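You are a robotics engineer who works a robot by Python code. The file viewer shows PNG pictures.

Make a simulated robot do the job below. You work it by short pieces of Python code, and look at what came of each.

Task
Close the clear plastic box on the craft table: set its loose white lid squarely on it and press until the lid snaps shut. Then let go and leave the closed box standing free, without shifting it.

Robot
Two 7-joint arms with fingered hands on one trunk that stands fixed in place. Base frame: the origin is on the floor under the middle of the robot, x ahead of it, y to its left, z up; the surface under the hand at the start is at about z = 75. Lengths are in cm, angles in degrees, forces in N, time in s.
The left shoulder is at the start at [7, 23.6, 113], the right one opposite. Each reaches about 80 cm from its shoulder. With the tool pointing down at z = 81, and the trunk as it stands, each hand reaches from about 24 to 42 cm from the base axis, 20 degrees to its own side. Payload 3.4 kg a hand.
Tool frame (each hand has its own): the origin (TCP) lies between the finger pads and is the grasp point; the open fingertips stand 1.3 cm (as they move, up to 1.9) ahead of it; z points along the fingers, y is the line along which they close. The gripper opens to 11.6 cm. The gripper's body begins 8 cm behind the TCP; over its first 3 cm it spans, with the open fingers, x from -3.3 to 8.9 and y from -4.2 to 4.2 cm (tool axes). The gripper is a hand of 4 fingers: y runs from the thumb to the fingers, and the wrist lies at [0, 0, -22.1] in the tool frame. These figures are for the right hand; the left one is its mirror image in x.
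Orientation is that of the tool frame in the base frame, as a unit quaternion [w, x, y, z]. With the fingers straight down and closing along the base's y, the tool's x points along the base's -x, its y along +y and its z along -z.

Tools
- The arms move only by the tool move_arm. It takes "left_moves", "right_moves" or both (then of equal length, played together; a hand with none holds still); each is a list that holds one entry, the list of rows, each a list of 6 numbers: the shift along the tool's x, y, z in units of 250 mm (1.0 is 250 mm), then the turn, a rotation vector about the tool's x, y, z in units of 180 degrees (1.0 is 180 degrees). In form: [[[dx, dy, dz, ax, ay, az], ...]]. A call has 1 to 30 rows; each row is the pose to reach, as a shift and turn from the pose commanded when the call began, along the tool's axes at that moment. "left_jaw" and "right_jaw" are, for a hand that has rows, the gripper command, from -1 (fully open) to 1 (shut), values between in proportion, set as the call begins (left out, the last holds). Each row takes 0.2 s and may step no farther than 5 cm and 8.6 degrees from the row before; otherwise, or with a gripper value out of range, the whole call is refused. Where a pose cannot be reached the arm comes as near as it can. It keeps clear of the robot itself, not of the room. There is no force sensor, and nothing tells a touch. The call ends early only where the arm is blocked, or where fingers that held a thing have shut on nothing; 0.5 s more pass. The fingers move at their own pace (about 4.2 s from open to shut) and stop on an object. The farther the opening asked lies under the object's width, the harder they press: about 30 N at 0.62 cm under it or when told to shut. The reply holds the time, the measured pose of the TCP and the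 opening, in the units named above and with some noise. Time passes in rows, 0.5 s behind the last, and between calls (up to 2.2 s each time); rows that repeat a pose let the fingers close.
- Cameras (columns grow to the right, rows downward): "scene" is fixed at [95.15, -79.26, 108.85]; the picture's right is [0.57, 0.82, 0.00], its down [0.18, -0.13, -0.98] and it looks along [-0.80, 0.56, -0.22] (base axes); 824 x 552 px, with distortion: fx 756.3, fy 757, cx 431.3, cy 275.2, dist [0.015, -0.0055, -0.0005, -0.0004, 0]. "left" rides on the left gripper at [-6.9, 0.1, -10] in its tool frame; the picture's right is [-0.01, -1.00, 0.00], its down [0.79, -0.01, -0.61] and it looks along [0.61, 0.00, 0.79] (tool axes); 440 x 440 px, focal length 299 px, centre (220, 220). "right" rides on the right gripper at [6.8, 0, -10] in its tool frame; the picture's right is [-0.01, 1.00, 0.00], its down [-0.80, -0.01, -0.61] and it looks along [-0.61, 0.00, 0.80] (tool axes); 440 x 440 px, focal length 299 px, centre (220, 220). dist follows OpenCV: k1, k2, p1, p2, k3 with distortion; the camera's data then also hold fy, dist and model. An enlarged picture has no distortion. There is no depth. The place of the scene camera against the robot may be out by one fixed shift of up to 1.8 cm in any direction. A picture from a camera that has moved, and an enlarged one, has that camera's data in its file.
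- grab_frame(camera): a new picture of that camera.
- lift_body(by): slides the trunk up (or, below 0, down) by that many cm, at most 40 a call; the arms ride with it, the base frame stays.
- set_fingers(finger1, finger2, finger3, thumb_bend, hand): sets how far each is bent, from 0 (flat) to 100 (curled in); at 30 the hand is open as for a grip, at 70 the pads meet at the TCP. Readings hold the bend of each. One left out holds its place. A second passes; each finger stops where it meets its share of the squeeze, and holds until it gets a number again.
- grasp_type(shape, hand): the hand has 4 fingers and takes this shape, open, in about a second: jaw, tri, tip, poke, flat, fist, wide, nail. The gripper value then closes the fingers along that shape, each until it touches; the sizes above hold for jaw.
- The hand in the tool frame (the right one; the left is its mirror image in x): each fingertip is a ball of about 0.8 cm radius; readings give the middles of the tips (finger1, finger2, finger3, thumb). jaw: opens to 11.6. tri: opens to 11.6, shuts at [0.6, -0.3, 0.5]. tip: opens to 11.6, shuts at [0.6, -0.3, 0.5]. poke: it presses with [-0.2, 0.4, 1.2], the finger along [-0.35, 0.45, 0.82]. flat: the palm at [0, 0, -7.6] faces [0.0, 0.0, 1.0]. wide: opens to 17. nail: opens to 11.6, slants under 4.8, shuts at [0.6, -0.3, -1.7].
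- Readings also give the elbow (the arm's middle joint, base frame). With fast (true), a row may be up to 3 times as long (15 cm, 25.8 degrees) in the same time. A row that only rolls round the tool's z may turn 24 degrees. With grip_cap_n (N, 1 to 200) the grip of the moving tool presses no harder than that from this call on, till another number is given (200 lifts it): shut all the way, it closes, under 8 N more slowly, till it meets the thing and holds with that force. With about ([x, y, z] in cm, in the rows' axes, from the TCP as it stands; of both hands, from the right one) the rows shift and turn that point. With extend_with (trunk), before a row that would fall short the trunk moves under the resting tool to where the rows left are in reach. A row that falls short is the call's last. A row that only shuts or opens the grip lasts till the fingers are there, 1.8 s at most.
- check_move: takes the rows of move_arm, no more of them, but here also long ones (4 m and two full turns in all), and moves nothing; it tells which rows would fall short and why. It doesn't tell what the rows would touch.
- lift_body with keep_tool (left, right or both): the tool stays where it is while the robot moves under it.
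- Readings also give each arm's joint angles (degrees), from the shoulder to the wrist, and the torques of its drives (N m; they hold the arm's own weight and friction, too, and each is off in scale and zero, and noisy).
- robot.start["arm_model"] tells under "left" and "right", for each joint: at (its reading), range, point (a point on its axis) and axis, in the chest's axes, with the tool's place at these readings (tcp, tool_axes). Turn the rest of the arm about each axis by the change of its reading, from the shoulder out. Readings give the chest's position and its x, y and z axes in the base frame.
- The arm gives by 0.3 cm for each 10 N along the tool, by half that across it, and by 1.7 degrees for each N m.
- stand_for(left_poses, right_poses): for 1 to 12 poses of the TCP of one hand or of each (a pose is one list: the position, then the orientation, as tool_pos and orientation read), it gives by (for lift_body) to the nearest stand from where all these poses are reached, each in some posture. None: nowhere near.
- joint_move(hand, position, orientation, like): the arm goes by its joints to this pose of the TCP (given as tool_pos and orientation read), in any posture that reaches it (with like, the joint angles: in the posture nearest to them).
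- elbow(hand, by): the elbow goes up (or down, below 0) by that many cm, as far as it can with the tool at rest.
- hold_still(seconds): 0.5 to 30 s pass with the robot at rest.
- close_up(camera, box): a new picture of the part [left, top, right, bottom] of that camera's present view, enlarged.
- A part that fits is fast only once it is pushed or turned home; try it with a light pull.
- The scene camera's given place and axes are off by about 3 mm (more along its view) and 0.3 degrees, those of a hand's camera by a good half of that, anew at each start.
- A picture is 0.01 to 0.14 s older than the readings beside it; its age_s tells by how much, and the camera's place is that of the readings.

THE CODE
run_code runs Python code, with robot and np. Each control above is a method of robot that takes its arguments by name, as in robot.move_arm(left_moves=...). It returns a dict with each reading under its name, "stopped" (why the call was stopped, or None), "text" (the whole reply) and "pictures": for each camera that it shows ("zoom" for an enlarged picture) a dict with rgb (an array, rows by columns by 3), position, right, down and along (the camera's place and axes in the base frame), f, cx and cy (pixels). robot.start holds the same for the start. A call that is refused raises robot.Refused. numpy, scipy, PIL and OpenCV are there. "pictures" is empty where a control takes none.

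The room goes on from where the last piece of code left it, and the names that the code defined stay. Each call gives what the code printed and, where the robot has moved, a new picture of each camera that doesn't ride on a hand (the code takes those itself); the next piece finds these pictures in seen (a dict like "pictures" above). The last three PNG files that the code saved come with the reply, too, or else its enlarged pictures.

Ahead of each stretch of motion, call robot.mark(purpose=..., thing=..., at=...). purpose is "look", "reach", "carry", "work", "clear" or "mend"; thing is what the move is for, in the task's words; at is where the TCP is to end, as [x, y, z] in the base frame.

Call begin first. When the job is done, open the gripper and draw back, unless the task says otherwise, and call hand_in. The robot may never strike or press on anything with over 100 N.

Request:
begin()

```text
The code runs in /workdir/runs/start0.
time_s: 0.0
left_tool_pos: [46.67, -8.33, 102.85]
left_orientation: [0.0, 0.0, 1.0, 0.0]
left_gripper_width: 11.59
left_shape: jaw
left_bend: [30.0, 30.0, 30.0, 30.0]
left_fingertips: [[-1.88, 6.63, 0.47], [1.92, 6.66, 0.52], [1.87, -6.57, 0.55], [-1.8, -6.58, 0.54]]
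left_joint angles: [97.1, -5.1, -75.7, 63.8, -89.6, 105.3, -20.2]
left_joint torques: [19.66, 1.17, 4.46, -0.24, 0.02, 0.02, 0.06]
left_elbow: [33.51, 18.13, 116.95]
right_tool_pos: [37.98, -42.54, 107.45]
right_orientation: [0.0, 0.001, 1.0, -0.001]
right_gripper_width: 11.58
right_shape: jaw
right_bend: [30.0, 30.0, 30.0, 30.0]
right_fingertips: [[1.84, 6.64, 0.47], [-1.92, 6.67, 0.47], [-1.93, -6.57, 0.47], [1.87, -6.68, 0.51]]
right_joint angles: [8.7, 128.3, -3.8, 105.3, -51.9, 86.2, 99.7]
right_joint torques: [3.57, 7.95, 3.97, -1.89, 0.11, 0.01, 0.09]
right_elbow: [7.14, -45.02, 130.11]
trunk travel left (down, up): [-63.6, 30.4]
chest position: [0.42, -0.21, 112.99]
chest axes: [[1.0, -0.0004, -0.0024], [0.0004, 1.0, 0.0018], [0.0024, -0.0018, 1.0]]
at 0 s; pictures: scene
```

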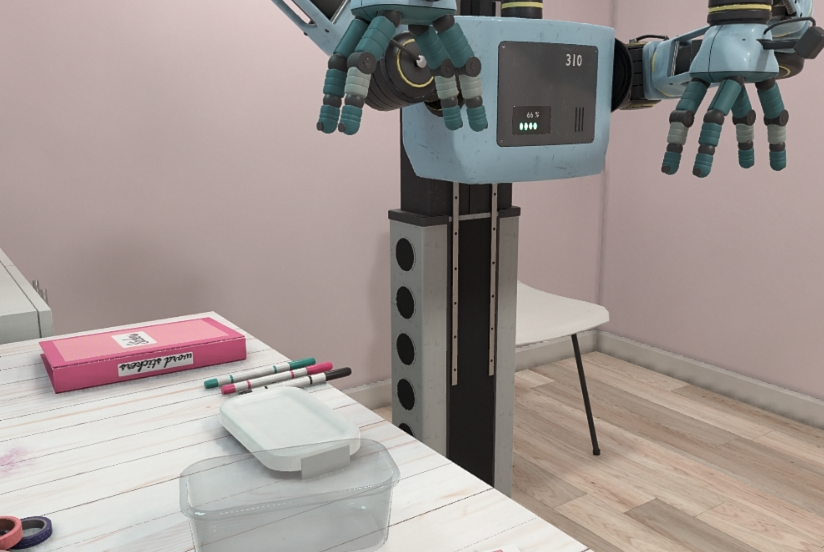

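```python
from PIL import Image
import cv2
print(robot.start.keys())
def save(p,name):
    Image.fromarray(np.array(p['rgb']).astype(np.uint8)).save(name)
pl=robot.grab_frame(camera='left'); pr=robot.grab_frame(camera='right')
print(pl['text'], pl['pictures'].keys())
L0=pl['pictures']['left']; R0=pr['pictures']['right']
save(L0,'l0.png'); save(R0,'r0.png')
z=robot.close_up(camera='scene',box=[160,360,440,552])
Z0=z['pictures']['zoom']
save(Z0,'z0.png')
for p in (L0,R0,Z0): print({k:v for k,v in p.items() if k!='rgb'}, np.array(p['rgb']).shape)
print(robot.start['arm_model'])
```

```text
dict_keys(['stopped', 'text', 'time_s', 'left_tool_pos', 'left_orientation', 'left_gripper_width', 'left_shape', 'left_bend', 'left_fingertips', 'left_joint angles', 'left_joint torques', 'left_elbow', 'right_tool_pos', 'right_orientation', 'right_gripper_width', 'right_shape', 'right_bend', 'right_fingertips', 'right_joint angles', 'right_joint torques', 'right_elbow', 'trunk travel left (down, up)', 'chest position', 'chest axes', 'pictures', 'arm_model'])
taken dict_keys(['left'])
{'position': array([ 53.65,  -8.39, 112.88]), 'right': array([ 8.1e-03, -1.0e+00, -6.0e-04]), 'down': array([-0.795 , -0.0067,  0.6066]), 'along': array([-0.6066, -0.0044, -0.7951]), 'f': 298.8, 'cx': 220.0, 'cy': 220.0, 'age_s': 0.037} (440, 440, 3)
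{'position': array([ 31.17, -42.42, 117.5 ]), 'right': array([0.0083, 0.9999, 0.001 ]), 'down': array([ 0.7948, -0.0071,  0.6068]), 'along': array([ 0.6067, -0.0043, -0.7949]), 'f': 298.8, 'cx': 220.0, 'cy': 220.0, 'age_s': 0.023} (440, 440, 3)
{'position': array([ 95.15, -79.26, 108.85]), 'right': array([0.5745, 0.8185, 0.    ]), 'down': array([ 0.1801, -0.1264, -0.9755]), 'along': array([-0.7985,  0.5604, -0.22  ]), 'f': 2167.7, 'cx': 787.3, 'cy': -242.4, 'age_s': 0.018} (549, 824, 3)
{'left': {'at': [97.14, -5.1, -75.65, 63.81, -89.64, 105.3, -20.17], 'range': [[-66.0, 170.0], [-23.0, 147.0], [-147.0, 147.0], [2.0, 144.0], [-164.0, 164.0], [-115.0, 115.0], [-172.0, 172.0]], 'point': [[6.73, 17.12, -0.01], [6.73, 23.81, -0.02], [14.84, 23.08, 1.02], [33.42, 18.62, 4.12], [39.32, 10.83, 6.75], [46.16, -7.84, 12.28], [46.18, -7.86, 6.78]], 'axis': [[0.0, -1.0, 0.0018], [-0.1267, 0.0018, 0.9919], [-0.988, 0.0886, -0.1263], [0.1009, -0.2486, -0.9633], [-0.3313, 0.9046, -0.2681], [0.9387, 0.3446, 0.0029], [-0.0043, 0.0031, 1.0]], 'slides': [False, False, False, False, False, False, False], 'tcp': [46.25, -7.91, -9.86], 'tool_axes': [[-1.0, 0.0001, -0.0043], [0.0002, 1.0, -0.0031], [0.0043, -0.0031, -1.0]]}, 'right': {'at': [8.67, 128.28, -3.76, 105.29, -51.88, 86.16, 99.73], 'range': [[-66.0, 170.0], [-23.0, 147.0], [-147.0, 147.0], [2.0, 144.0], [-164.0, 164.0], [-115.0, 115.0], [-172.0, 172.0]], 'point': [[6.73, -16.72, 0.06], [6.73, -23.41, 0.07], [5.95, -29.84, 5.1], [6.98, -44.96, 17.14], [17.03, -45.53, 18.3], [37.33, -42.07, 16.99], [37.35, -42.08, 11.49]], 'axis': [[0.0, -1.0, 0.0018], [-0.9882, -0.0003, -0.1532], [-0.0949, -0.7838, 0.6137], [-0.0552, 0.6196, 0.7829], [0.9838, 0.1678, -0.0634], [-0.1683, 0.9857, -0.0036], [0.0042, -0.0029, -1.0]], 'slides': [False,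 False, False, False, False, False, False], 'tcp': [37.42, -42.13, -5.15], 'tool_axes': [[-1.0, 0.0006, -0.0042], [0.0006, 1.0, -0.0029], [0.0042, -0.0029, -1.0]]}}
at 0 s; pictures: l0.png, r0.png, z0.png
```

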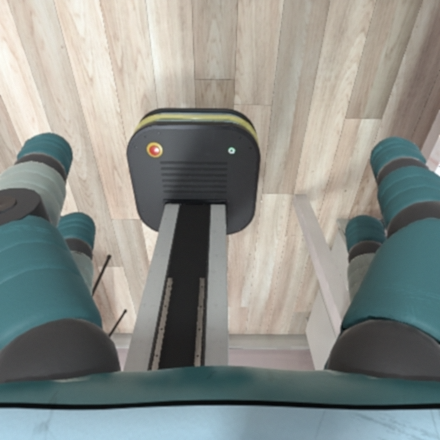

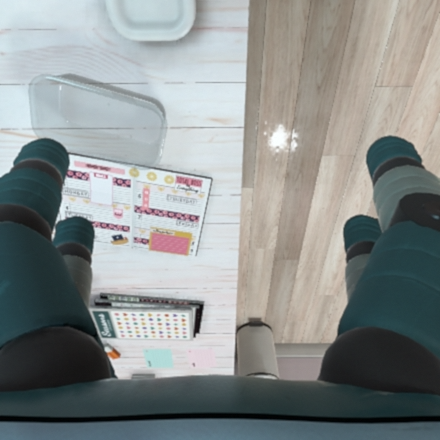

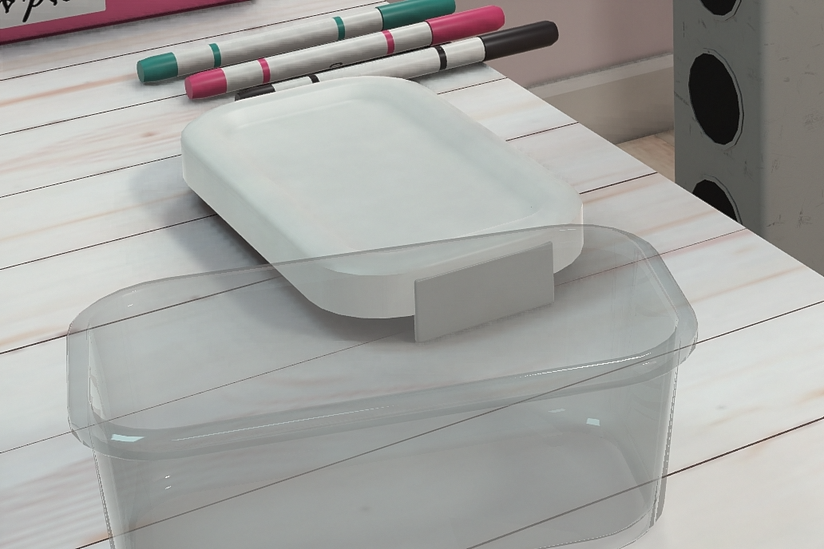

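```python
def zoom(cam,box,name=None):
    z=robot.close_up(camera=cam,box=box)['pictures']['zoom']
    if name: save(z,name)
    return z
Z1=zoom('right',[10,50,180,190],'z1.png')
Z2=zoom('right',[85,0,215,90],'z2.png')
Z3=zoom('scene',[205,375,375,490],'z3.png')
for p in (Z1,Z2,Z3): print({k:v for k,v in p.items() if k!='rgb'}, np.array(p['rgb']).shape)
print({k:v for k,v in robot.start['pictures']['scene'].items() if k!='rgb'})
```

```text
{'position': array([ 31.17, -42.42, 117.5 ]), 'right': array([0.0083, 0.9999, 0.001 ]), 'down': array([ 0.7948, -0.0071,  0.6068]), 'along': array([ 0.6067, -0.0043, -0.7949]), 'f': 773.4, 'cx': 543.5, 'cy': 478.8, 'age_s': 0.023} (440, 440, 3)
{'position': array([ 31.17, -42.42, 117.5 ]), 'right': array([0.0083, 0.9999, 0.001 ]), 'down': array([ 0.7948, -0.0071,  0.6068]), 'along': array([ 0.6067, -0.0043, -0.7949]), 'f': 1011.4, 'cx': 456.9, 'cy': 744.6, 'age_s': 0.023} (440, 440, 3)
{'position': array([ 95.15, -79.26, 108.85]), 'right': array([0.5745, 0.8185, 0.    ]), 'down': array([ 0.1801, -0.1264, -0.9755]), 'along': array([-0.7985,  0.5604, -0.22  ]), 'f': 3620.2, 'cx': 1087.1, 'cy': -476.9, 'age_s': 0.018} (549, 824, 3)
{'position': array([ 95.15, -79.26, 108.85]), 'right': array([0.5745, 0.8185, 0.    ]), 'down': array([ 0.1801, -0.1264, -0.9755]), 'along': array([-0.7985,  0.5604, -0.22  ]), 'f': 756.3, 'cx': 431.3, 'cy': 275.2, 'fy': 757.0, 'dist': array([ 0.015 , -0.0055, -0.0005, -0.0004,  0.    ]), 'model': 'radial', 'age_s': 0.018}
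at 0 s; pictures: z1.png, z2.png, z3.png
```

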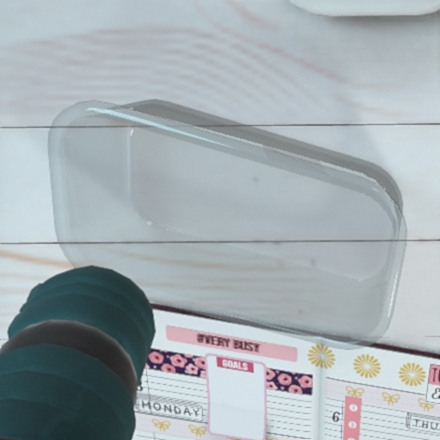

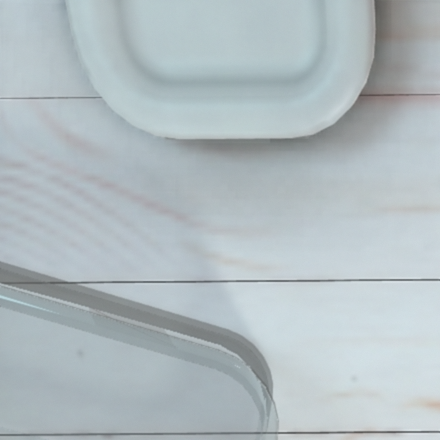

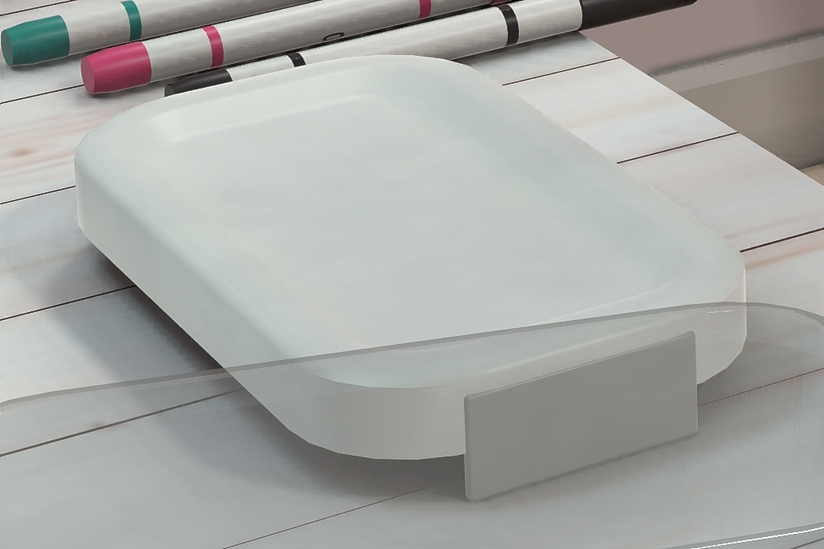

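```python
from scipy.spatial.transform import Rotation as Rot
from scipy.optimize import least_squares
np.set_printoptions(precision=3,suppress=True,linewidth=150)
def ray(p,u,v):
    x=(u-p['cx'])/p['f']; y=(v-p['cy'])/p.get('fy',p['f'])
    if 'dist' in p:
        K=np.array([[p['f'],0,p['cx']],[0,p['fy'],p['cy']],[0,0,1]])
        x,y=cv2.undistortPoints(np.array([[[u,v]]],float),K,np.array(p['dist']))[0,0]
    d=x*np.array(p['right'])+y*np.array(p['down'])+np.array(p['along'])
    return d/np.linalg.norm(d)
def onz(p,u,v,z,off=0):
    d=ray(p,u,v); o=np.array(p['position'])+off
    return o+d*(z-o[2])/d[2]
def proj(p,X,off=0):
    X=np.atleast_2d(X)-(np.array(p['position'])+off)
    x=X@p['right']/(X@p['along']); y=X@p['down']/(X@p['along'])
    if 'dist' in p:
        k1,k2,p1,p2,k3=p['dist']; r2=x*x+y*y; s=1+k1*r2+k2*r2*r2
        x,y=x*s+2*p1*x*y+p2*(r2+2*x*x), y*s+p1*(r2+2*y*y)+2*p2*x*y
    return np.stack([x*p['f']+p['cx'],y*p.get('fy',p['f'])+p['cy']],1)
def q2R(q): return Rot.from_quat([q[1],q[2],q[3],q[0]]).as_matrix()
def R2q(R):
    x,y,z,w=Rot.from_matrix(R).as_quat(); return [w,x,y,z]
S0=robot.start['pictures']['scene']
st=robot.start
for h in ('left','right'):
    T=np.array(st[h+'_tool_pos'])+np.array(st[h+'_fingertips'])@q2R(st[h+'_orientation']).T
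    print(h,T,proj(S0,T))
print('tab bottom',onz(Z3,469,501,75),onz(Z3,697,432,75))
print('tab top right cam',[ (onz(Z2,165,139,z),onz(Z2,295,139,z)) for z in (76,77,78)])
ZR=zoom('scene',[305,30,505,150],'zr.png')
ZL=zoom('scene',[640,70,820,190],'zl.png')
for p in (ZR,ZL): print({k:v for k,v in p.items() if k!='rgb'}, np.array(p['rgb']).shape)
Z4=zoom('scene',[165,420,415,552],'z4.png')
print({k:v for k,v in Z4.items() if k!='rgb'})
```

```text
left [[ 48.55  -1.7  102.38]
 [ 44.75  -1.67 102.33]
 [ 44.8  -14.9  102.3 ]
 [ 48.47 -14.91 102.31]] [[770.38  165.221]
 [738.846 163.531]
 [662.776 169.662]
 [693.221 172.091]]
right [[ 36.153 -35.897 106.967]
 [ 39.913 -35.875 106.967]
 [ 39.897 -49.115 106.993]
 [ 36.097 -49.217 106.953]] [[448.136 124.676]
 [472.822 125.559]
 [344.151 127.747]
 [321.523 127.114]]
tab bottom [ 35.786 -52.201  75.   ] [ 35.797 -47.19   75.   ]
tab top right cam [(array([ 35.769, -52.759,  76.   ]), array([ 35.808, -48.156,  76.   ])), (array([ 35.659, -52.51 ,  77.   ]), array([ 35.696, -48.018,  77.   ])), (array([ 35.548, -52.261,  78.   ]), array([ 35.585, -47.879,  78.   ]))]
{'position': array([ 95.15, -79.26, 108.85]), 'right': array([0.575, 0.819, 0.   ]), 'down': array([ 0.18 , -0.126, -0.976]), 'along': array([-0.798,  0.56 , -0.22 ]), 'f': 3118.8, 'cx': 520.2, 'cy': 1036.3, 'age_s': 0.018} (549, 824, 3)
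{'position': array([ 95.15, -79.26, 108.85]), 'right': array([0.575, 0.819, 0.   ]), 'down': array([ 0.18 , -0.126, -0.976]), 'along': array([-0.798,  0.56 , -0.22 ]), 'f': 3469.3, 'cx': -954.6, 'cy': 937.8, 'age_s': 0.018} (549, 824, 3)
{'position': array([ 95.15, -79.26, 108.85]), 'right': array([0.575, 0.819, 0.   ]), 'down': array([ 0.18 , -0.126, -0.976]), 'along': array([-0.798,  0.56 , -0.22 ]), 'f': 2498.6, 'cx': 877.5, 'cy': -396.5, 'age_s': 0.018}
at 0 s; pictures: zr.png, zl.png, z4.png
```

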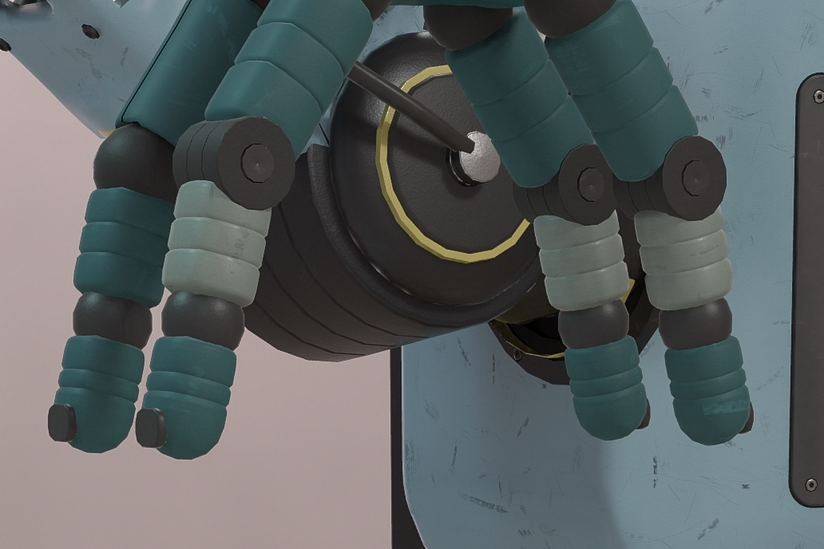

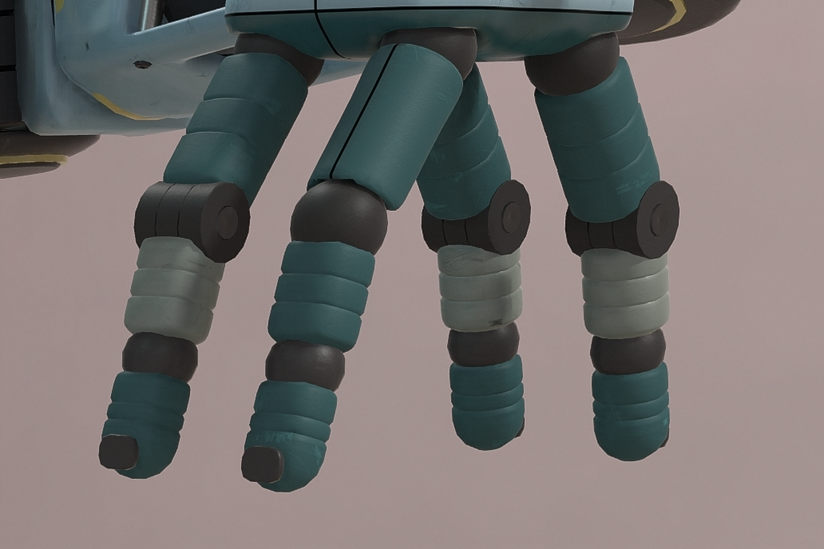

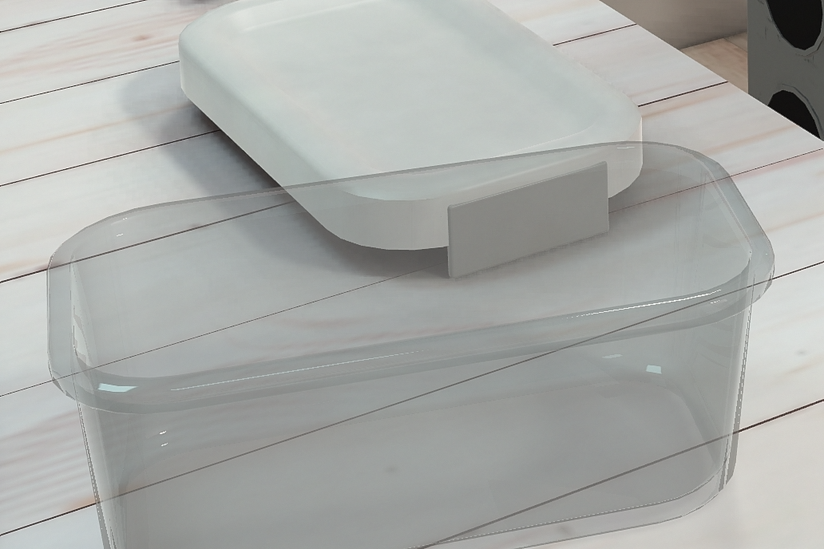

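```python
nom=np.array([[1.9,6.6,.5],[-1.9,6.6,.5],[-1.9,-6.6,.5],[1.9,-6.6,.5]])
TR=np.array(st['right_tool_pos'])+nom@q2R(st['right_orientation']).T
TL=np.array(st['left_tool_pos'])+(nom*[-1,1,1])@q2R(st['left_orientation']).T
oR=np.array([[608,404],[711,407],[187,419],[97,415]]); oL=np.array([[630,425],[487,416],[142,441],[288,453]])
f=lambda o: np.r_[(proj(ZR,TR,o)-oR).ravel(),(proj(ZL,TL,o)-oL).ravel()]
r=least_squares(f,[0,0,0]); print(r.x,r.fun)
OFF=r.x
def tri(obs):
    A=np.zeros((3,3));b=np.zeros(3)
    for p,u,v,off in obs:
        d=ray(p,u,v);o=np.array(p['position'])+off;M=np.eye(3)-np.outer(d,d);A+=M;b+=M@o
    X=np.linalg.solve(A,b)
    return X,[np.round(proj(p,X,off)[0]-[u,v],1) for p,u,v,off in obs]
print(tri([(Z3,467,397,OFF),(Z2,165,139,0)]))
print(tri([(Z3,695,332,OFF),(Z2,297,139,0)]))
for z in (74.5,75,75.5): print(onz(Z3,469,501,z,OFF),onz(Z3,697,432,z,OFF))
# table edge
for z in (74,75,76):
    print(z,[onz(R0,u,v,z) for u,v in [(249,2),(243,200),(236,370)]],[onz(Z0,u,v,z,OFF) for u,v in [(510,78),(655,171),(822,276)]])
```

```text
[-0.795 -0.143 -0.296] [ 4.368  1.458  5.027  1.692 -2.05  -2.49  -2.421 -2.47   2.918  1.202 -0.743  0.473 -3.711  0.536 -2.658  0.264]
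(array([ 35.612, -52.518,  77.179]), [array([2.9, 0.1]), array([-1.7, -1. ])])
(array([ 35.715, -47.821,  77.286]), [array([-5.3, -0.3]), array([2.6, 1.6])])
[ 34.633 -52.18   74.5  ] [ 34.643 -47.139  74.5  ]
[ 35.509 -52.58   75.   ] [ 35.52  -47.613  75.   ]
[ 36.386 -52.979  75.5  ] [ 36.396 -48.086  75.5  ]
74 [array([ 32.141, -38.978,  74.   ]), array([ 60.023, -38.612,  74.   ]), array([120.449, -38.367,  74.   ])] [array([ 14.145, -37.938,  74.   ]), array([ 26.34 , -38.014,  74.   ]), array([ 37.469, -37.989,  74.   ])]
75 [array([ 32.119, -39.057,  75.   ]), array([ 59.36 , -38.699,  75.   ]), array([118.397, -38.46 ,  75.   ])] [array([ 16.466, -39.138,  75.   ]), array([ 28.309, -39.212,  75.   ]), array([ 39.115, -39.187,  75.   ])]
76 [array([ 32.097, -39.136,  76.   ]), array([ 58.697, -38.787,  76.   ]), array([116.344, -38.553,  76.   ])] [array([ 18.787, -40.338,  76.   ]), array([ 30.277, -40.41 ,  76.   ]), array([ 40.762, -40.386,  76.   ])]
at 0 s; pictures: none, as the robot has not moved
```

```python
def rr(cx,cy,yaw,L,W,r,z,n=14):
    pts=[]
    for k,(sx,sy) in enumerate([(1,1),(-1,1),(-1,-1),(1,-1)]):
        a=np.linspace(k*np.pi/2,(k+1)*np.pi/2,n)
        pts+=list(np.stack([sx*(L/2-r)+r*np.cos(a),sy*(W/2-r)+r*np.sin(a)],1))
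    pts=np.array(pts);c,s=np.cos(np.radians(yaw)),np.sin(np.radians(yaw))
    P=pts@np.array([[c,s],[-s,c]])+[cx,cy]
    return np.c_[P,np.full(len(P),z)]
def sdf(P,cx,cy,yaw,L,W,r):
    c,s=np.cos(np.radians(yaw)),np.sin(np.radians(yaw))
    q=(P[:,:2]-[cx,cy])@np.array([[c,-s],[s,c]])
    q=np.abs(q)-[L/2-r,W/2-r]
    return np.linalg.norm(np.maximum(q,0),axis=1)+np.minimum(q.max(1),0)-r
def pd(p,curve,pts,off=0):
    C=proj(p,curve,off);A=C;B=np.roll(C,-1,0);out=[]
    for q in np.array(pts,float):
        t=np.clip(((q-A)*(B-A)).sum(1)/(((B-A)**2).sum(1)+1e-12),0,1);D=q-(A+t[:,None]*(B-A));n=np.linalg.norm(D,axis=1);i=n.argmin()
        e=(B-A)[i]; out.append(n[i]*np.sign(e[0]*D[i][1]-e[1]*D[i][0]))
    return np.array(out)
def overlay(p,curves,name,off=0,scale=1,pts=None):
    im=np.array(p['rgb']).astype(np.uint8).copy()
    im=cv2.resize(im,None,fx=scale,fy=scale,interpolation=cv2.INTER_CUBIC)
    cols=[(255,0,0),(0,160,0),(0,0,255),(255,0,255),(255,160,0)]
    for i,c in enumerate(curves):
        C=proj(p,c,off)*scale-0.5
        cv2.polylines(im,[np.round(C*16).astype(np.int32)],True,cols[i%5],1,cv2.LINE_AA,4)
    if pts is not None:
        for q in pts: cv2.circle(im,(int(q[0]*scale),int(q[1]*scale)),2,(255,255,0),-1)
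    Image.fromarray(im).save(name)
lb=[(79,228),(90,243),(150,299),(220,365),(290,429),(310,445),(350,455),(400,459),(440,458),(463,455),(700,385),(730,365),(745,343)]
lt=[(75,160),(85,137),(110,118),(150,101),(250,76),(330,58),(380,55),(430,57),(470,67),(500,84),(600,156),(700,227),(735,252),(745,270)]
l2=[(68,20),(80,55),(100,92),(130,122),(160,136),(300,136),(330,125),(355,100),(371,60),(375,20)]
def f(x):
    cx,cy,yaw,L,W,r,zb,zt=x
    return np.r_[pd(Z3,rr(cx,cy,yaw,L,W,r,zb),lb,OFF)/2,pd(Z3,rr(cx,cy,yaw,L-.2,W-.2,r-.1,zt),lt,OFF)/2,pd(Z2,rr(cx,cy,yaw,L,W,r,zt-.3),l2),(zb-75.85)*10]
r=least_squares(f,[28,-50,0,15,10,2.5,75.9,77.4]);print(r.x,r.fun);LID=r.x
overlay(Z3,[rr(*LID[:6],LID[6]),rr(*LID[:6],LID[7])],'o1.png',OFF)
b4=[(48,280),(52,255),(75,232),(120,213),(200,199),(400,171),(600,143),(650,142),(690,150),(720,167),(760,225),(773,255),(49,350)]
b1=[(48,140),(55,115),(75,102),(95,100),(406,228),(401,270),(390,325),(375,343),(350,348),(75,265),(57,240),(51,190)]
def f(x):
    return np.r_[pd(Z4,rr(*x),b4,OFF)/2,pd(Z1,rr(*x),b1)]
r=least_squares(f,[45,-54,105,15,10,2.5,81]);print(r.x,r.fun);BOX=r.x
overlay(Z4,[rr(*BOX)],'o2.png',OFF);overlay(Z1,[rr(*BOX)],'o3.png',0,2)
```

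```text
[ 26.825 -50.025  -0.249  17.717   9.935   3.277  75.992  77.363] [-0.106  1.224  0.475 -0.159 -1.126  1.061  0.28  -0.098  0.1   -0.044 -0.61  -1.03  -1.592 -0.289 -1.578 -1.012 -0.194  0.857  1.43   0.758  0.972
  0.517  0.392 -0.783 -1.547 -0.768  0.548  0.485 -1.147  0.083  1.183  0.654 -1.227  0.499  0.954  0.265  0.873  1.422]
[ 44.322 -57.491  72.884  16.216   9.053   2.643  80.893] [ 0.632  0.707  0.856  0.187 -0.075  0.422  0.919  0.252 -0.555 -1.747 -0.656 -0.987  0.248 -0.922 -0.049 -0.584 -0.156  0.478  0.16   1.148  1.907
 -0.334 -1.468  0.4    0.01 ]
at 0 s; pictures: o1.png, o2.png, o3.png
```

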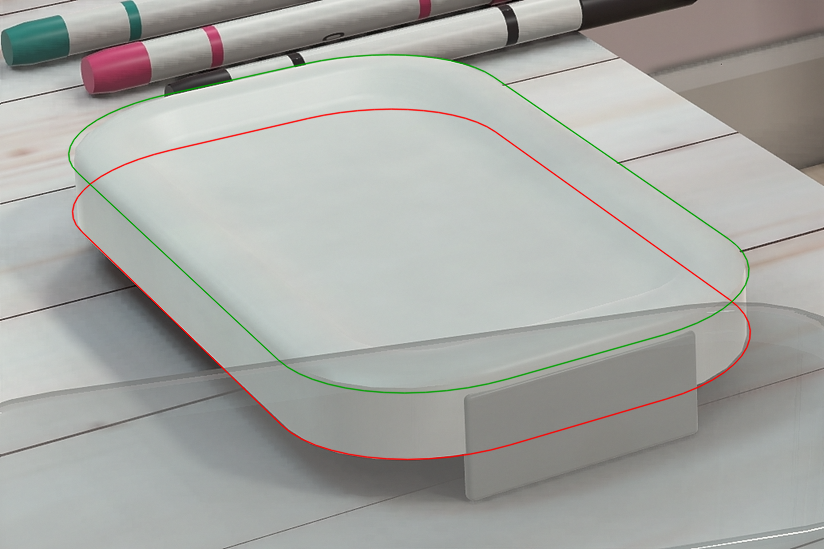

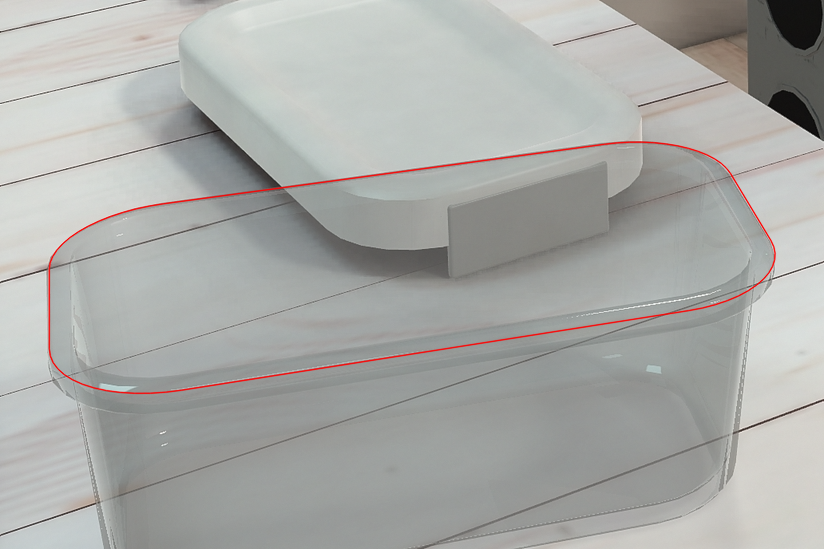

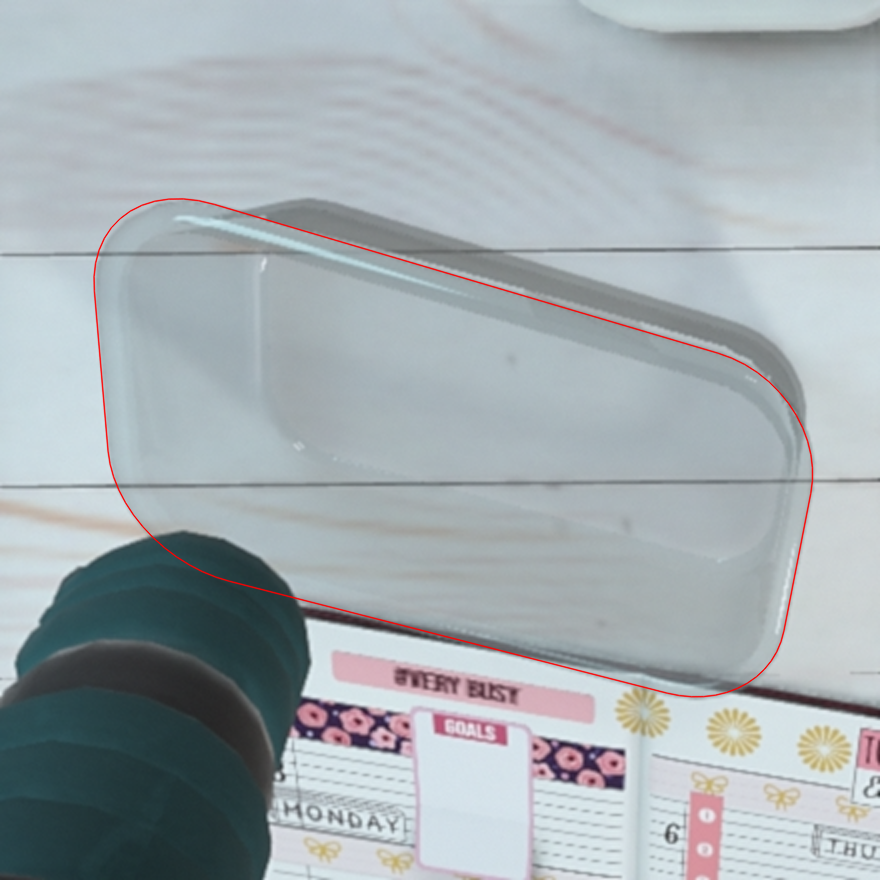

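```python
RD=np.array([[-1,0,0],[0,1,0],[0,0,-1.]])
def Rz(a): return Rot.from_euler('z',a,degrees=True).as_matrix()
cmdP=np.array(st['right_tool_pos']); cmdR=RD.copy()
def row(P,R,P0=None,R0_=None):
    P0=cmdP if P0 is None else P0; R0_=cmdR if R0_ is None else R0_
    return [float(v) for v in np.r_[R0_.T@(np.array(P)-P0)/25, Rot.from_matrix(R0_.T@R).as_rotvec()/np.pi]]
for yaw in (72.9,-107.1):
    rows=[row([27.1,-50,88],RD),row([27.1,-50,76.9],RD),row([27.1,-50,86],RD),row([44.3,-57.5,86],Rz(yaw)@RD),row([44.3,-57.5,80],Rz(yaw)@RD)]
    print(yaw,robot.check_move(right_moves=[rows])['text'])
# tighter lid fit with side silhouettes
def f(x):
    cx,cy,yaw,L,W,r,zb,zt=x
    c=proj(Z3,rr(cx,cy,yaw,L,W,r,zb),OFF); c2=proj(Z3,rr(cx,cy,yaw,L,W,r,zt-.2),OFF)
    return np.r_[pd(Z3,rr(cx,cy,yaw,L,W,r,zb),lb,OFF)/2,pd(Z3,rr(cx,cy,yaw,L-.4,W-.4,r-.2,zt),lt[2:-2],OFF)/2,pd(Z2,rr(cx,cy,yaw,L,W,r,zt-.3),l2)/3,(L-W-7.16)*10,c[:,0].min()-79,c[:,0].max()-746,c2[:,0].min()-75,c2[:,0].max()-745]
r=least_squares(f,[28,-50,0,15,10,2.5,75.9,77.4]);print(r.x,r.fun);LID=r.x
for nm,uv in [('pen black',(170,97)),('pen black2',(690,0)),('pen pink',(90,80))]: print(nm,onz(Z3,*uv,75.5,OFF))
```

```text
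72.9 every row is in reach
right fingertips at the last pose, as now bent (base frame): [[37.3, -57.3, 79.6], [38.4, -53.6, 79.6], [51.0, -57.5, 79.6], [49.9, -61.1, 79.6]]
-107.1 every row is in reach
right fingertips at the last pose, as now bent (base frame): [[51.0, -57.5, 79.6], [49.9, -61.1, 79.6], [37.3, -57.3, 79.6], [38.4, -53.6, 79.6]]
[ 27.039 -50.081   0.065  17.082   9.771   3.091  75.957  77.606] [ 0.556  0.695  0.314  0.111 -0.69   0.897 -0.175 -0.521 -0.154 -0.161 -0.011 -0.224 -0.026  0.027  0.287  1.151  1.333  0.198  0.224 -0.007  0.369
 -1.241 -2.437 -0.037 -0.783 -0.383  0.231  0.438  0.483  0.996  1.194  1.133  1.57   1.512 -0.372  0.3   -0.409 -0.166]
pen black [ 13.582 -50.021  75.5  ]
pen black2 [ 14.894 -36.346  75.5  ]
pen pink [ 11.373 -51.22   75.5  ]
at 0 s; pictures: scene
```

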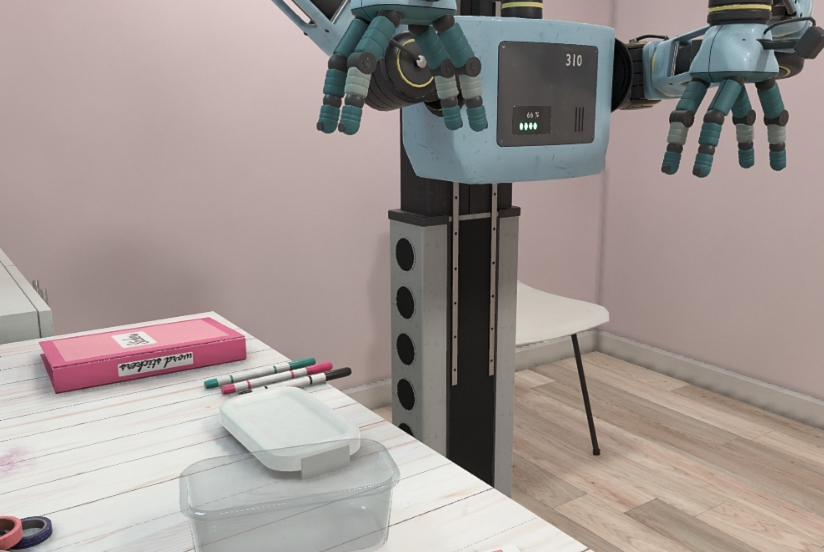

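```python
from scipy.spatial.transform import Slerp
LOG=[]
def send(poses,**kw):
    global cmdP,cmdR,last
    rows=[row(P,R) for P,R in poses]
    last=robot.move_arm(right_moves=[rows],**kw)
    cmdP,cmdR=np.array(poses[-1][0],float),poses[-1][1]
    LOG.append((cmdP.copy(),cmdR.copy(),{k:v for k,v in last.items() if k!='pictures'}))
    show(last); return last
def show(r):
    Rm=q2R(r['right_orientation'])
    print('t',r['time_s'],'stopped',r['stopped'],'cmd',cmdP,'pos',r['right_tool_pos'],'rot err',np.degrees(Rot.from_matrix(Rm@cmdR.T).as_rotvec()),'w',r['right_gripper_width'])
    print('  q',r['right_joint angles'],'tau',r['right_joint torques'],'chest',r['chest position'],'elbow',r['right_elbow'])
    print('  tips',r['right_fingertips'],'bend',r['right_bend'])
def ease(n): 
    t=np.arange(1,n+1)/n; return t*t*(3-2*t)
def bez(ctrl,s):
    c=[np.array(p,float) for p in ctrl]
    while len(c)>1: c=[(1-s)*a+s*b for a,b in zip(c[:-1],c[1:])]
    return c[0]
def path(ctrl,R1,n):
    sl=Slerp([0,1],Rot.from_matrix([cmdR,R1]))
    return [(bez([cmdP]+list(ctrl),s),sl(min(s,1)).as_matrix()) for s in ease(n)]
robot.mark(purpose='reach',thing='white lid',at=[27.05,-50.08,76.9])
send(path([[27.05,-50.08,100],[27.05,-50.08,92]],RD,10))
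R1=robot.grab_frame(camera='right')['pictures']['right']
overlay(R1,[rr(*LID[:6],77.3),rr(*BOX)],'r1.png',0,2)
Z5=zoom('right',[110,0,330,220],'z5.png')
Z6=zoom('right',[60,190,240,370],'z6.png')
for p in (R1,Z5,Z6): print({k:v for k,v in p.items() if k!='rgb'})
```

```text
t 3.2 stopped None cmd [ 27.05 -50.08  92.  ] pos [26.92, -50.06, 92.14] rot err [ 0.     0.115 -0.115] w 11.58
  q [34.6, 130.7, -55.4, 122.7, -67.1, 63.2, 87.4] tau [1.17, 8.17, 3.85, -0.88, 0.18, 0.04, 0.06] chest [0.37, -0.23, 112.99] elbow [-0.73, -45.94, 127.26]
  tips [[1.84, 6.64, 0.47], [-1.92, 6.67, 0.47], [-1.93, -6.57, 0.47], [1.87, -6.68, 0.51]] bend [30.0, 30.0, 30.0, 30.0]
{'position': array([ 20.25, -49.95, 102.18]), 'right': array([0.012, 1.   , 0.001]), 'down': array([ 0.796, -0.01 ,  0.606]), 'along': array([ 0.606, -0.006, -0.796]), 'f': 298.8, 'cx': 220.0, 'cy': 220.0, 'age_s': 0.021}
{'position': array([ 20.25, -49.95, 102.18]), 'right': array([0.012, 1.   , 0.001]), 'down': array([ 0.796, -0.01 ,  0.606]), 'along': array([ 0.606, -0.006, -0.796]), 'f': 597.6, 'cx': 220.0, 'cy': 440.0, 'age_s': 0.021}
{'position': array([ 20.25, -49.95, 102.18]), 'right': array([0.012, 1.   , 0.001]), 'down': array([ 0.796, -0.01 ,  0.606]), 'along': array([ 0.606, -0.006, -0.796]), 'f': 730.4, 'cx': 391.1, 'cy': 73.3, 'age_s': 0.021}
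at 3 s; pictures: scene, r1.png, z5.png, z6.png
```

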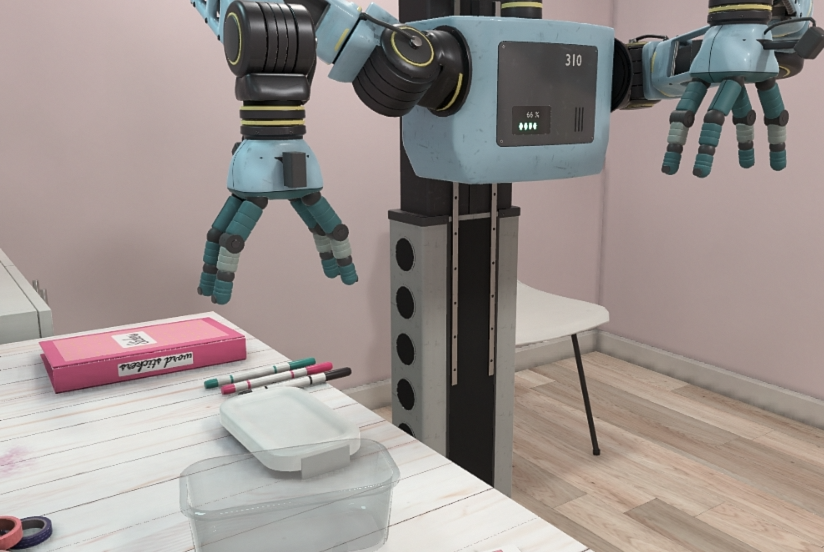

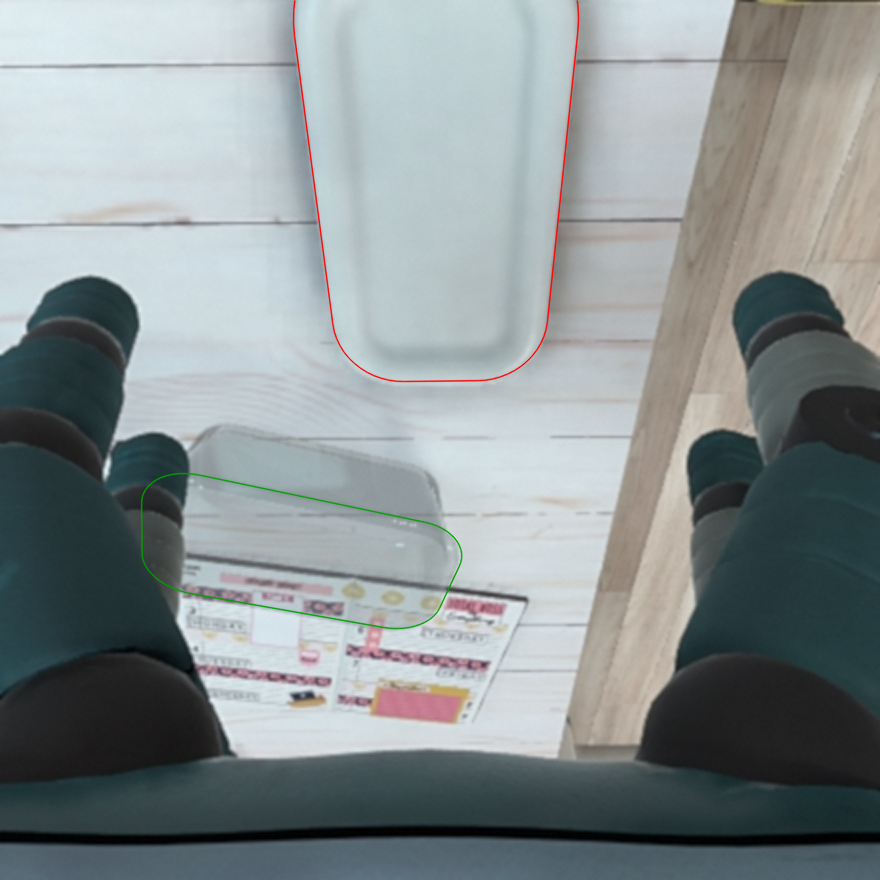

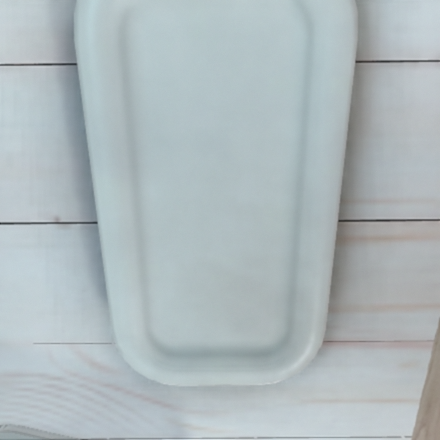

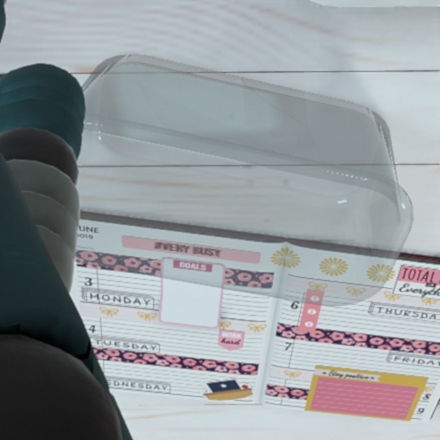

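```python
ST1=last
Z7=zoom('right',[160,235,240,320]); Z8=zoom('right',[85,205,175,305])
ZR1=zoom('scene',[185,225,375,320],'zr1.png')
Z9=zoom('right',[160,130,280,200])
def enh(p,lo=None,hi=None,s=2):
    a=np.array(p['rgb']).astype(float);lo=np.percentile(a,15) if lo is None else lo;hi=np.percentile(a,99.5) if hi is None else hi
    q=dict(p);q['rgb']=np.clip((a-lo)/(hi-lo)*255,0,255).astype(np.uint8);return q
overlay(enh(Z7,100,230),[rr(*BOX)],'z7.png',0,2)
overlay(enh(Z9,100,230),[rr(*LID[:6],77.3)],'z9.png',0,2)
T1=np.array(ST1['right_tool_pos'])+nom@q2R(ST1['right_orientation']).T
print(proj(ZR1,T1,OFF))
```

```text
[[636.7   264.011]
 [713.421 293.022]
 [158.474 373.247]
 [ 97.334 337.866]]
at 3 s; pictures: zr1.png, z7.png, z9.png
```

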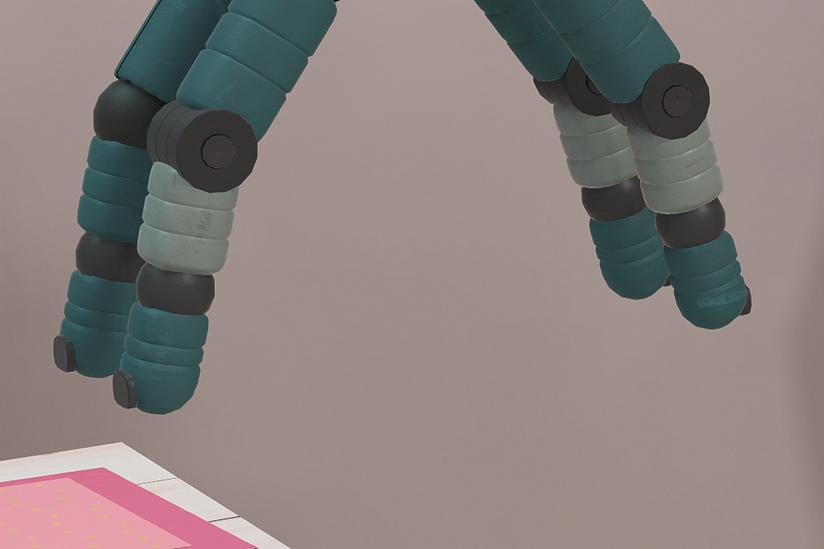

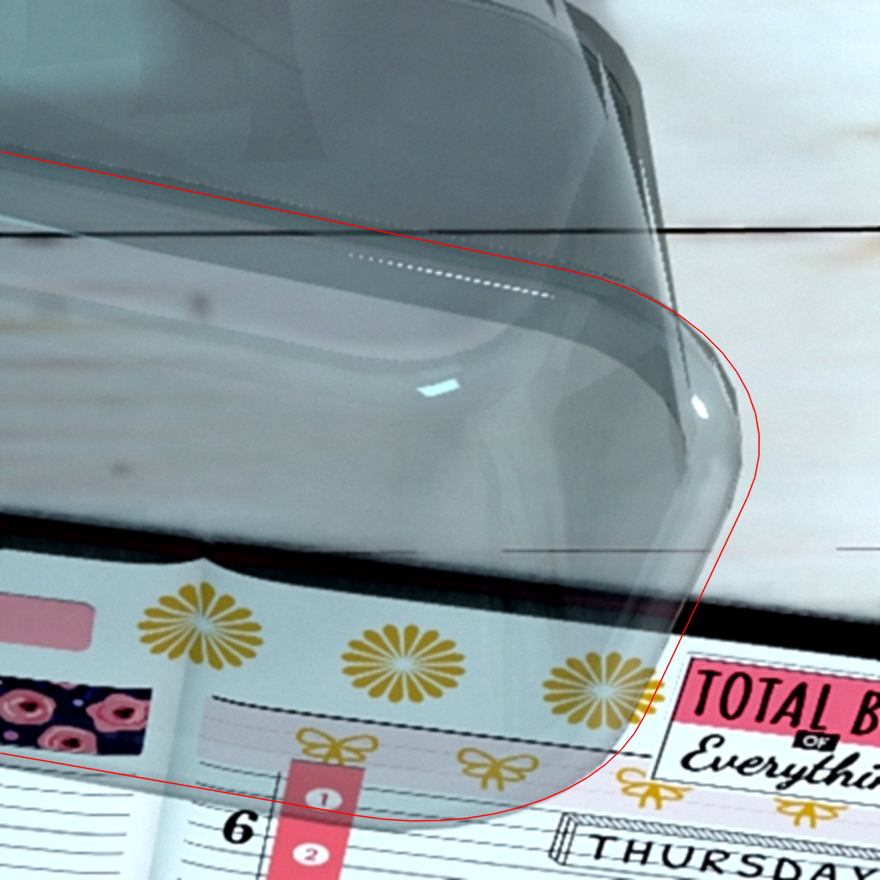

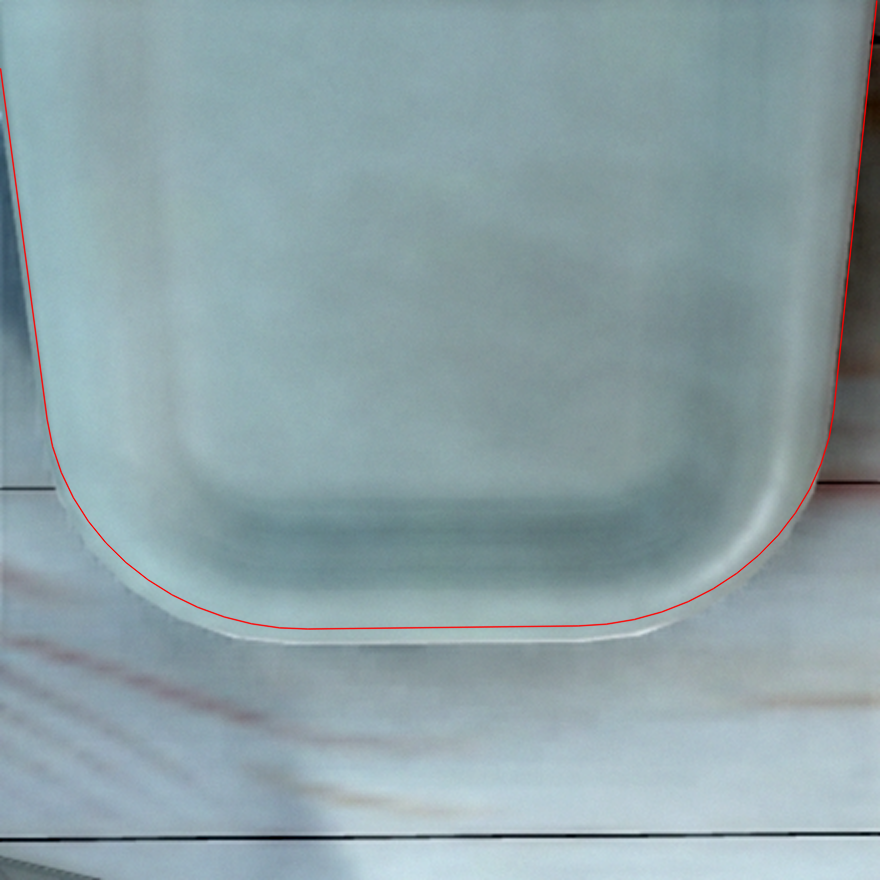

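```python
robot.mark(purpose='reach',thing='white lid',at=[27.15,-50.08,77.1])
send(path([[27.15,-50.08,77.1]],RD,9))
ST2=last
R2=robot.grab_frame(camera='right')['pictures']['right']
overlay(R2,[rr(*LID[:6],77.4),rr(*BOX)],'r2.png',0,2)
Z10=zoom('scene',[190,365,390,498],'z10.png')
```

```text
t 5.4 stopped None cmd [ 27.15 -50.08  77.1 ] pos [27.0, -50.0, 77.26] rot err [ 0.229  0.229 -0.115] w 11.58
  q [21.6, 112.6, -64.7, 116.0, -85.9, 44.6, 97.6] tau [1.57, 9.41, 3.21, 0.18, 0.04, -0.05, 0.11] chest [0.39, -0.25, 113.0] elbow [5.03, -49.72, 121.23]
  tips [[1.84, 6.64, 0.47], [-1.92, 6.67, 0.47], [-1.93, -6.57, 0.47], [1.87, -6.68, 0.51]] bend [30.0, 30.0, 30.0, 30.0]
at 5 s; pictures: scene, r2.png, z10.png
```

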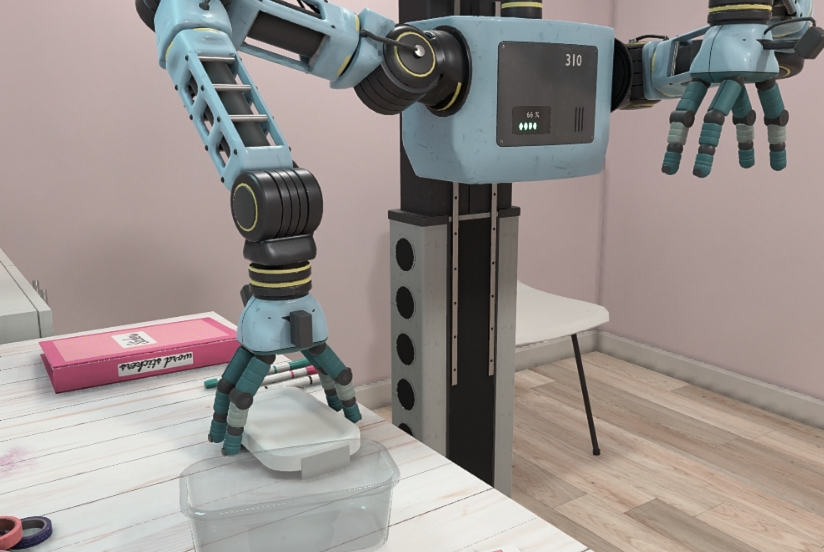

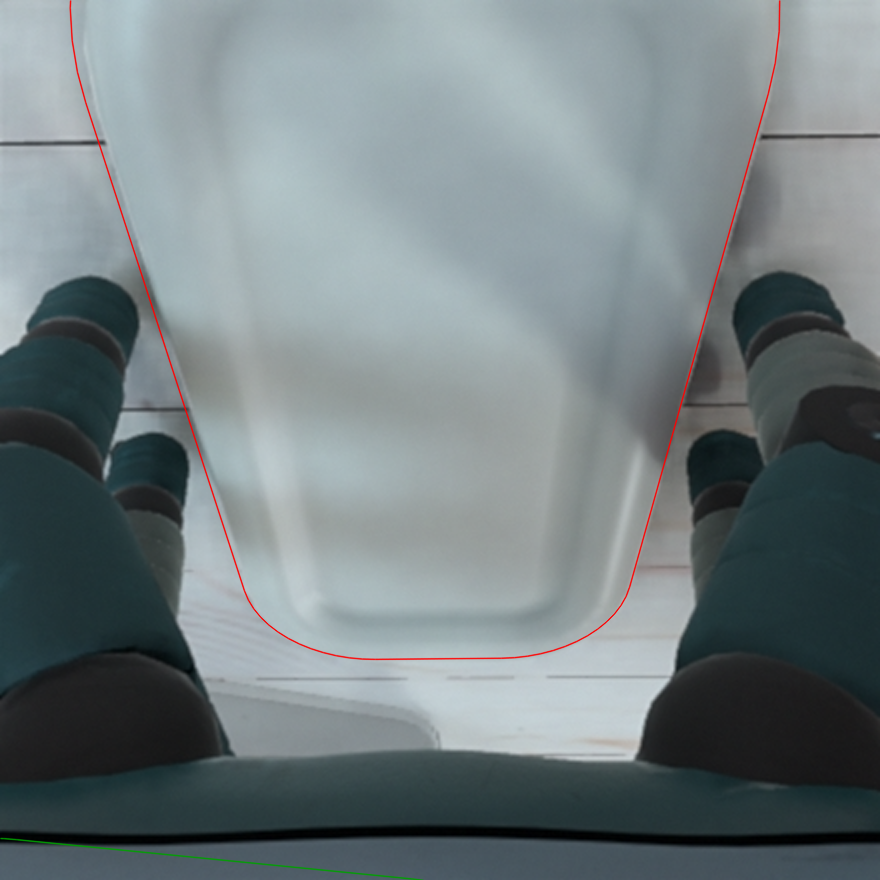

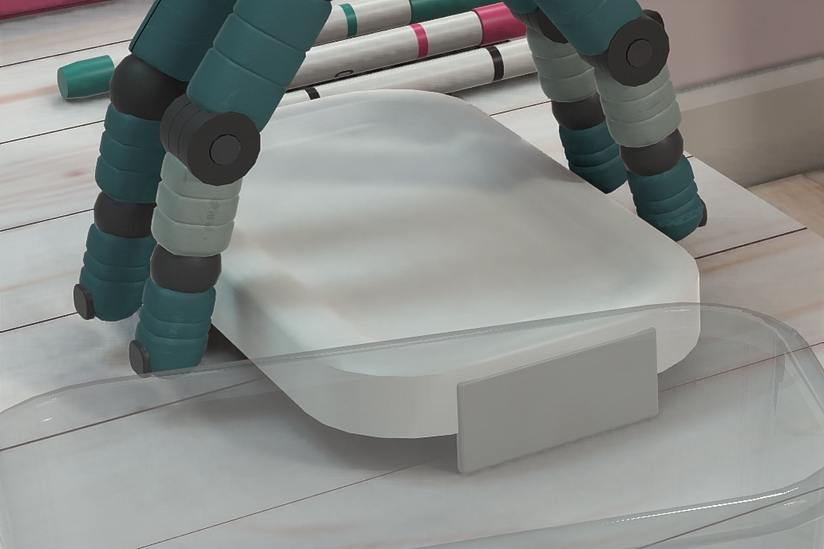

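```python
send([(cmdP,cmdR)],right_jaw=1,grip_cap_n=22)
ST3=last
R3=robot.grab_frame(camera='right')['pictures']['right']
overlay(R3,[rr(*LID[:6],77.4)],'r3.png',0,2)
Z11=zoom('scene',[190,365,390,498],'z11.png')
```

```text
t 7.1 stopped None cmd [ 27.15 -50.08  77.1 ] pos [26.98, -50.0, 77.27] rot err [ 0.115  0.229 -0.115] w 9.44
  q [21.6, 112.7, -64.7, 116.1, -85.9, 44.5, 97.7] tau [1.82, 9.95, 3.42, 0.19, 0.06, 0.0, 0.1] chest [0.39, -0.25, 112.99] elbow [5.2, -49.59, 121.19]
  tips [[1.91, 5.33, 0.5], [-1.85, 5.41, 0.56], [-1.97, -5.29, 0.58], [1.86, -5.32, 0.49]] bend [38.0, 38.0, 39.0, 38.0]
at 7 s; pictures: scene, r3.png, z11.png
```

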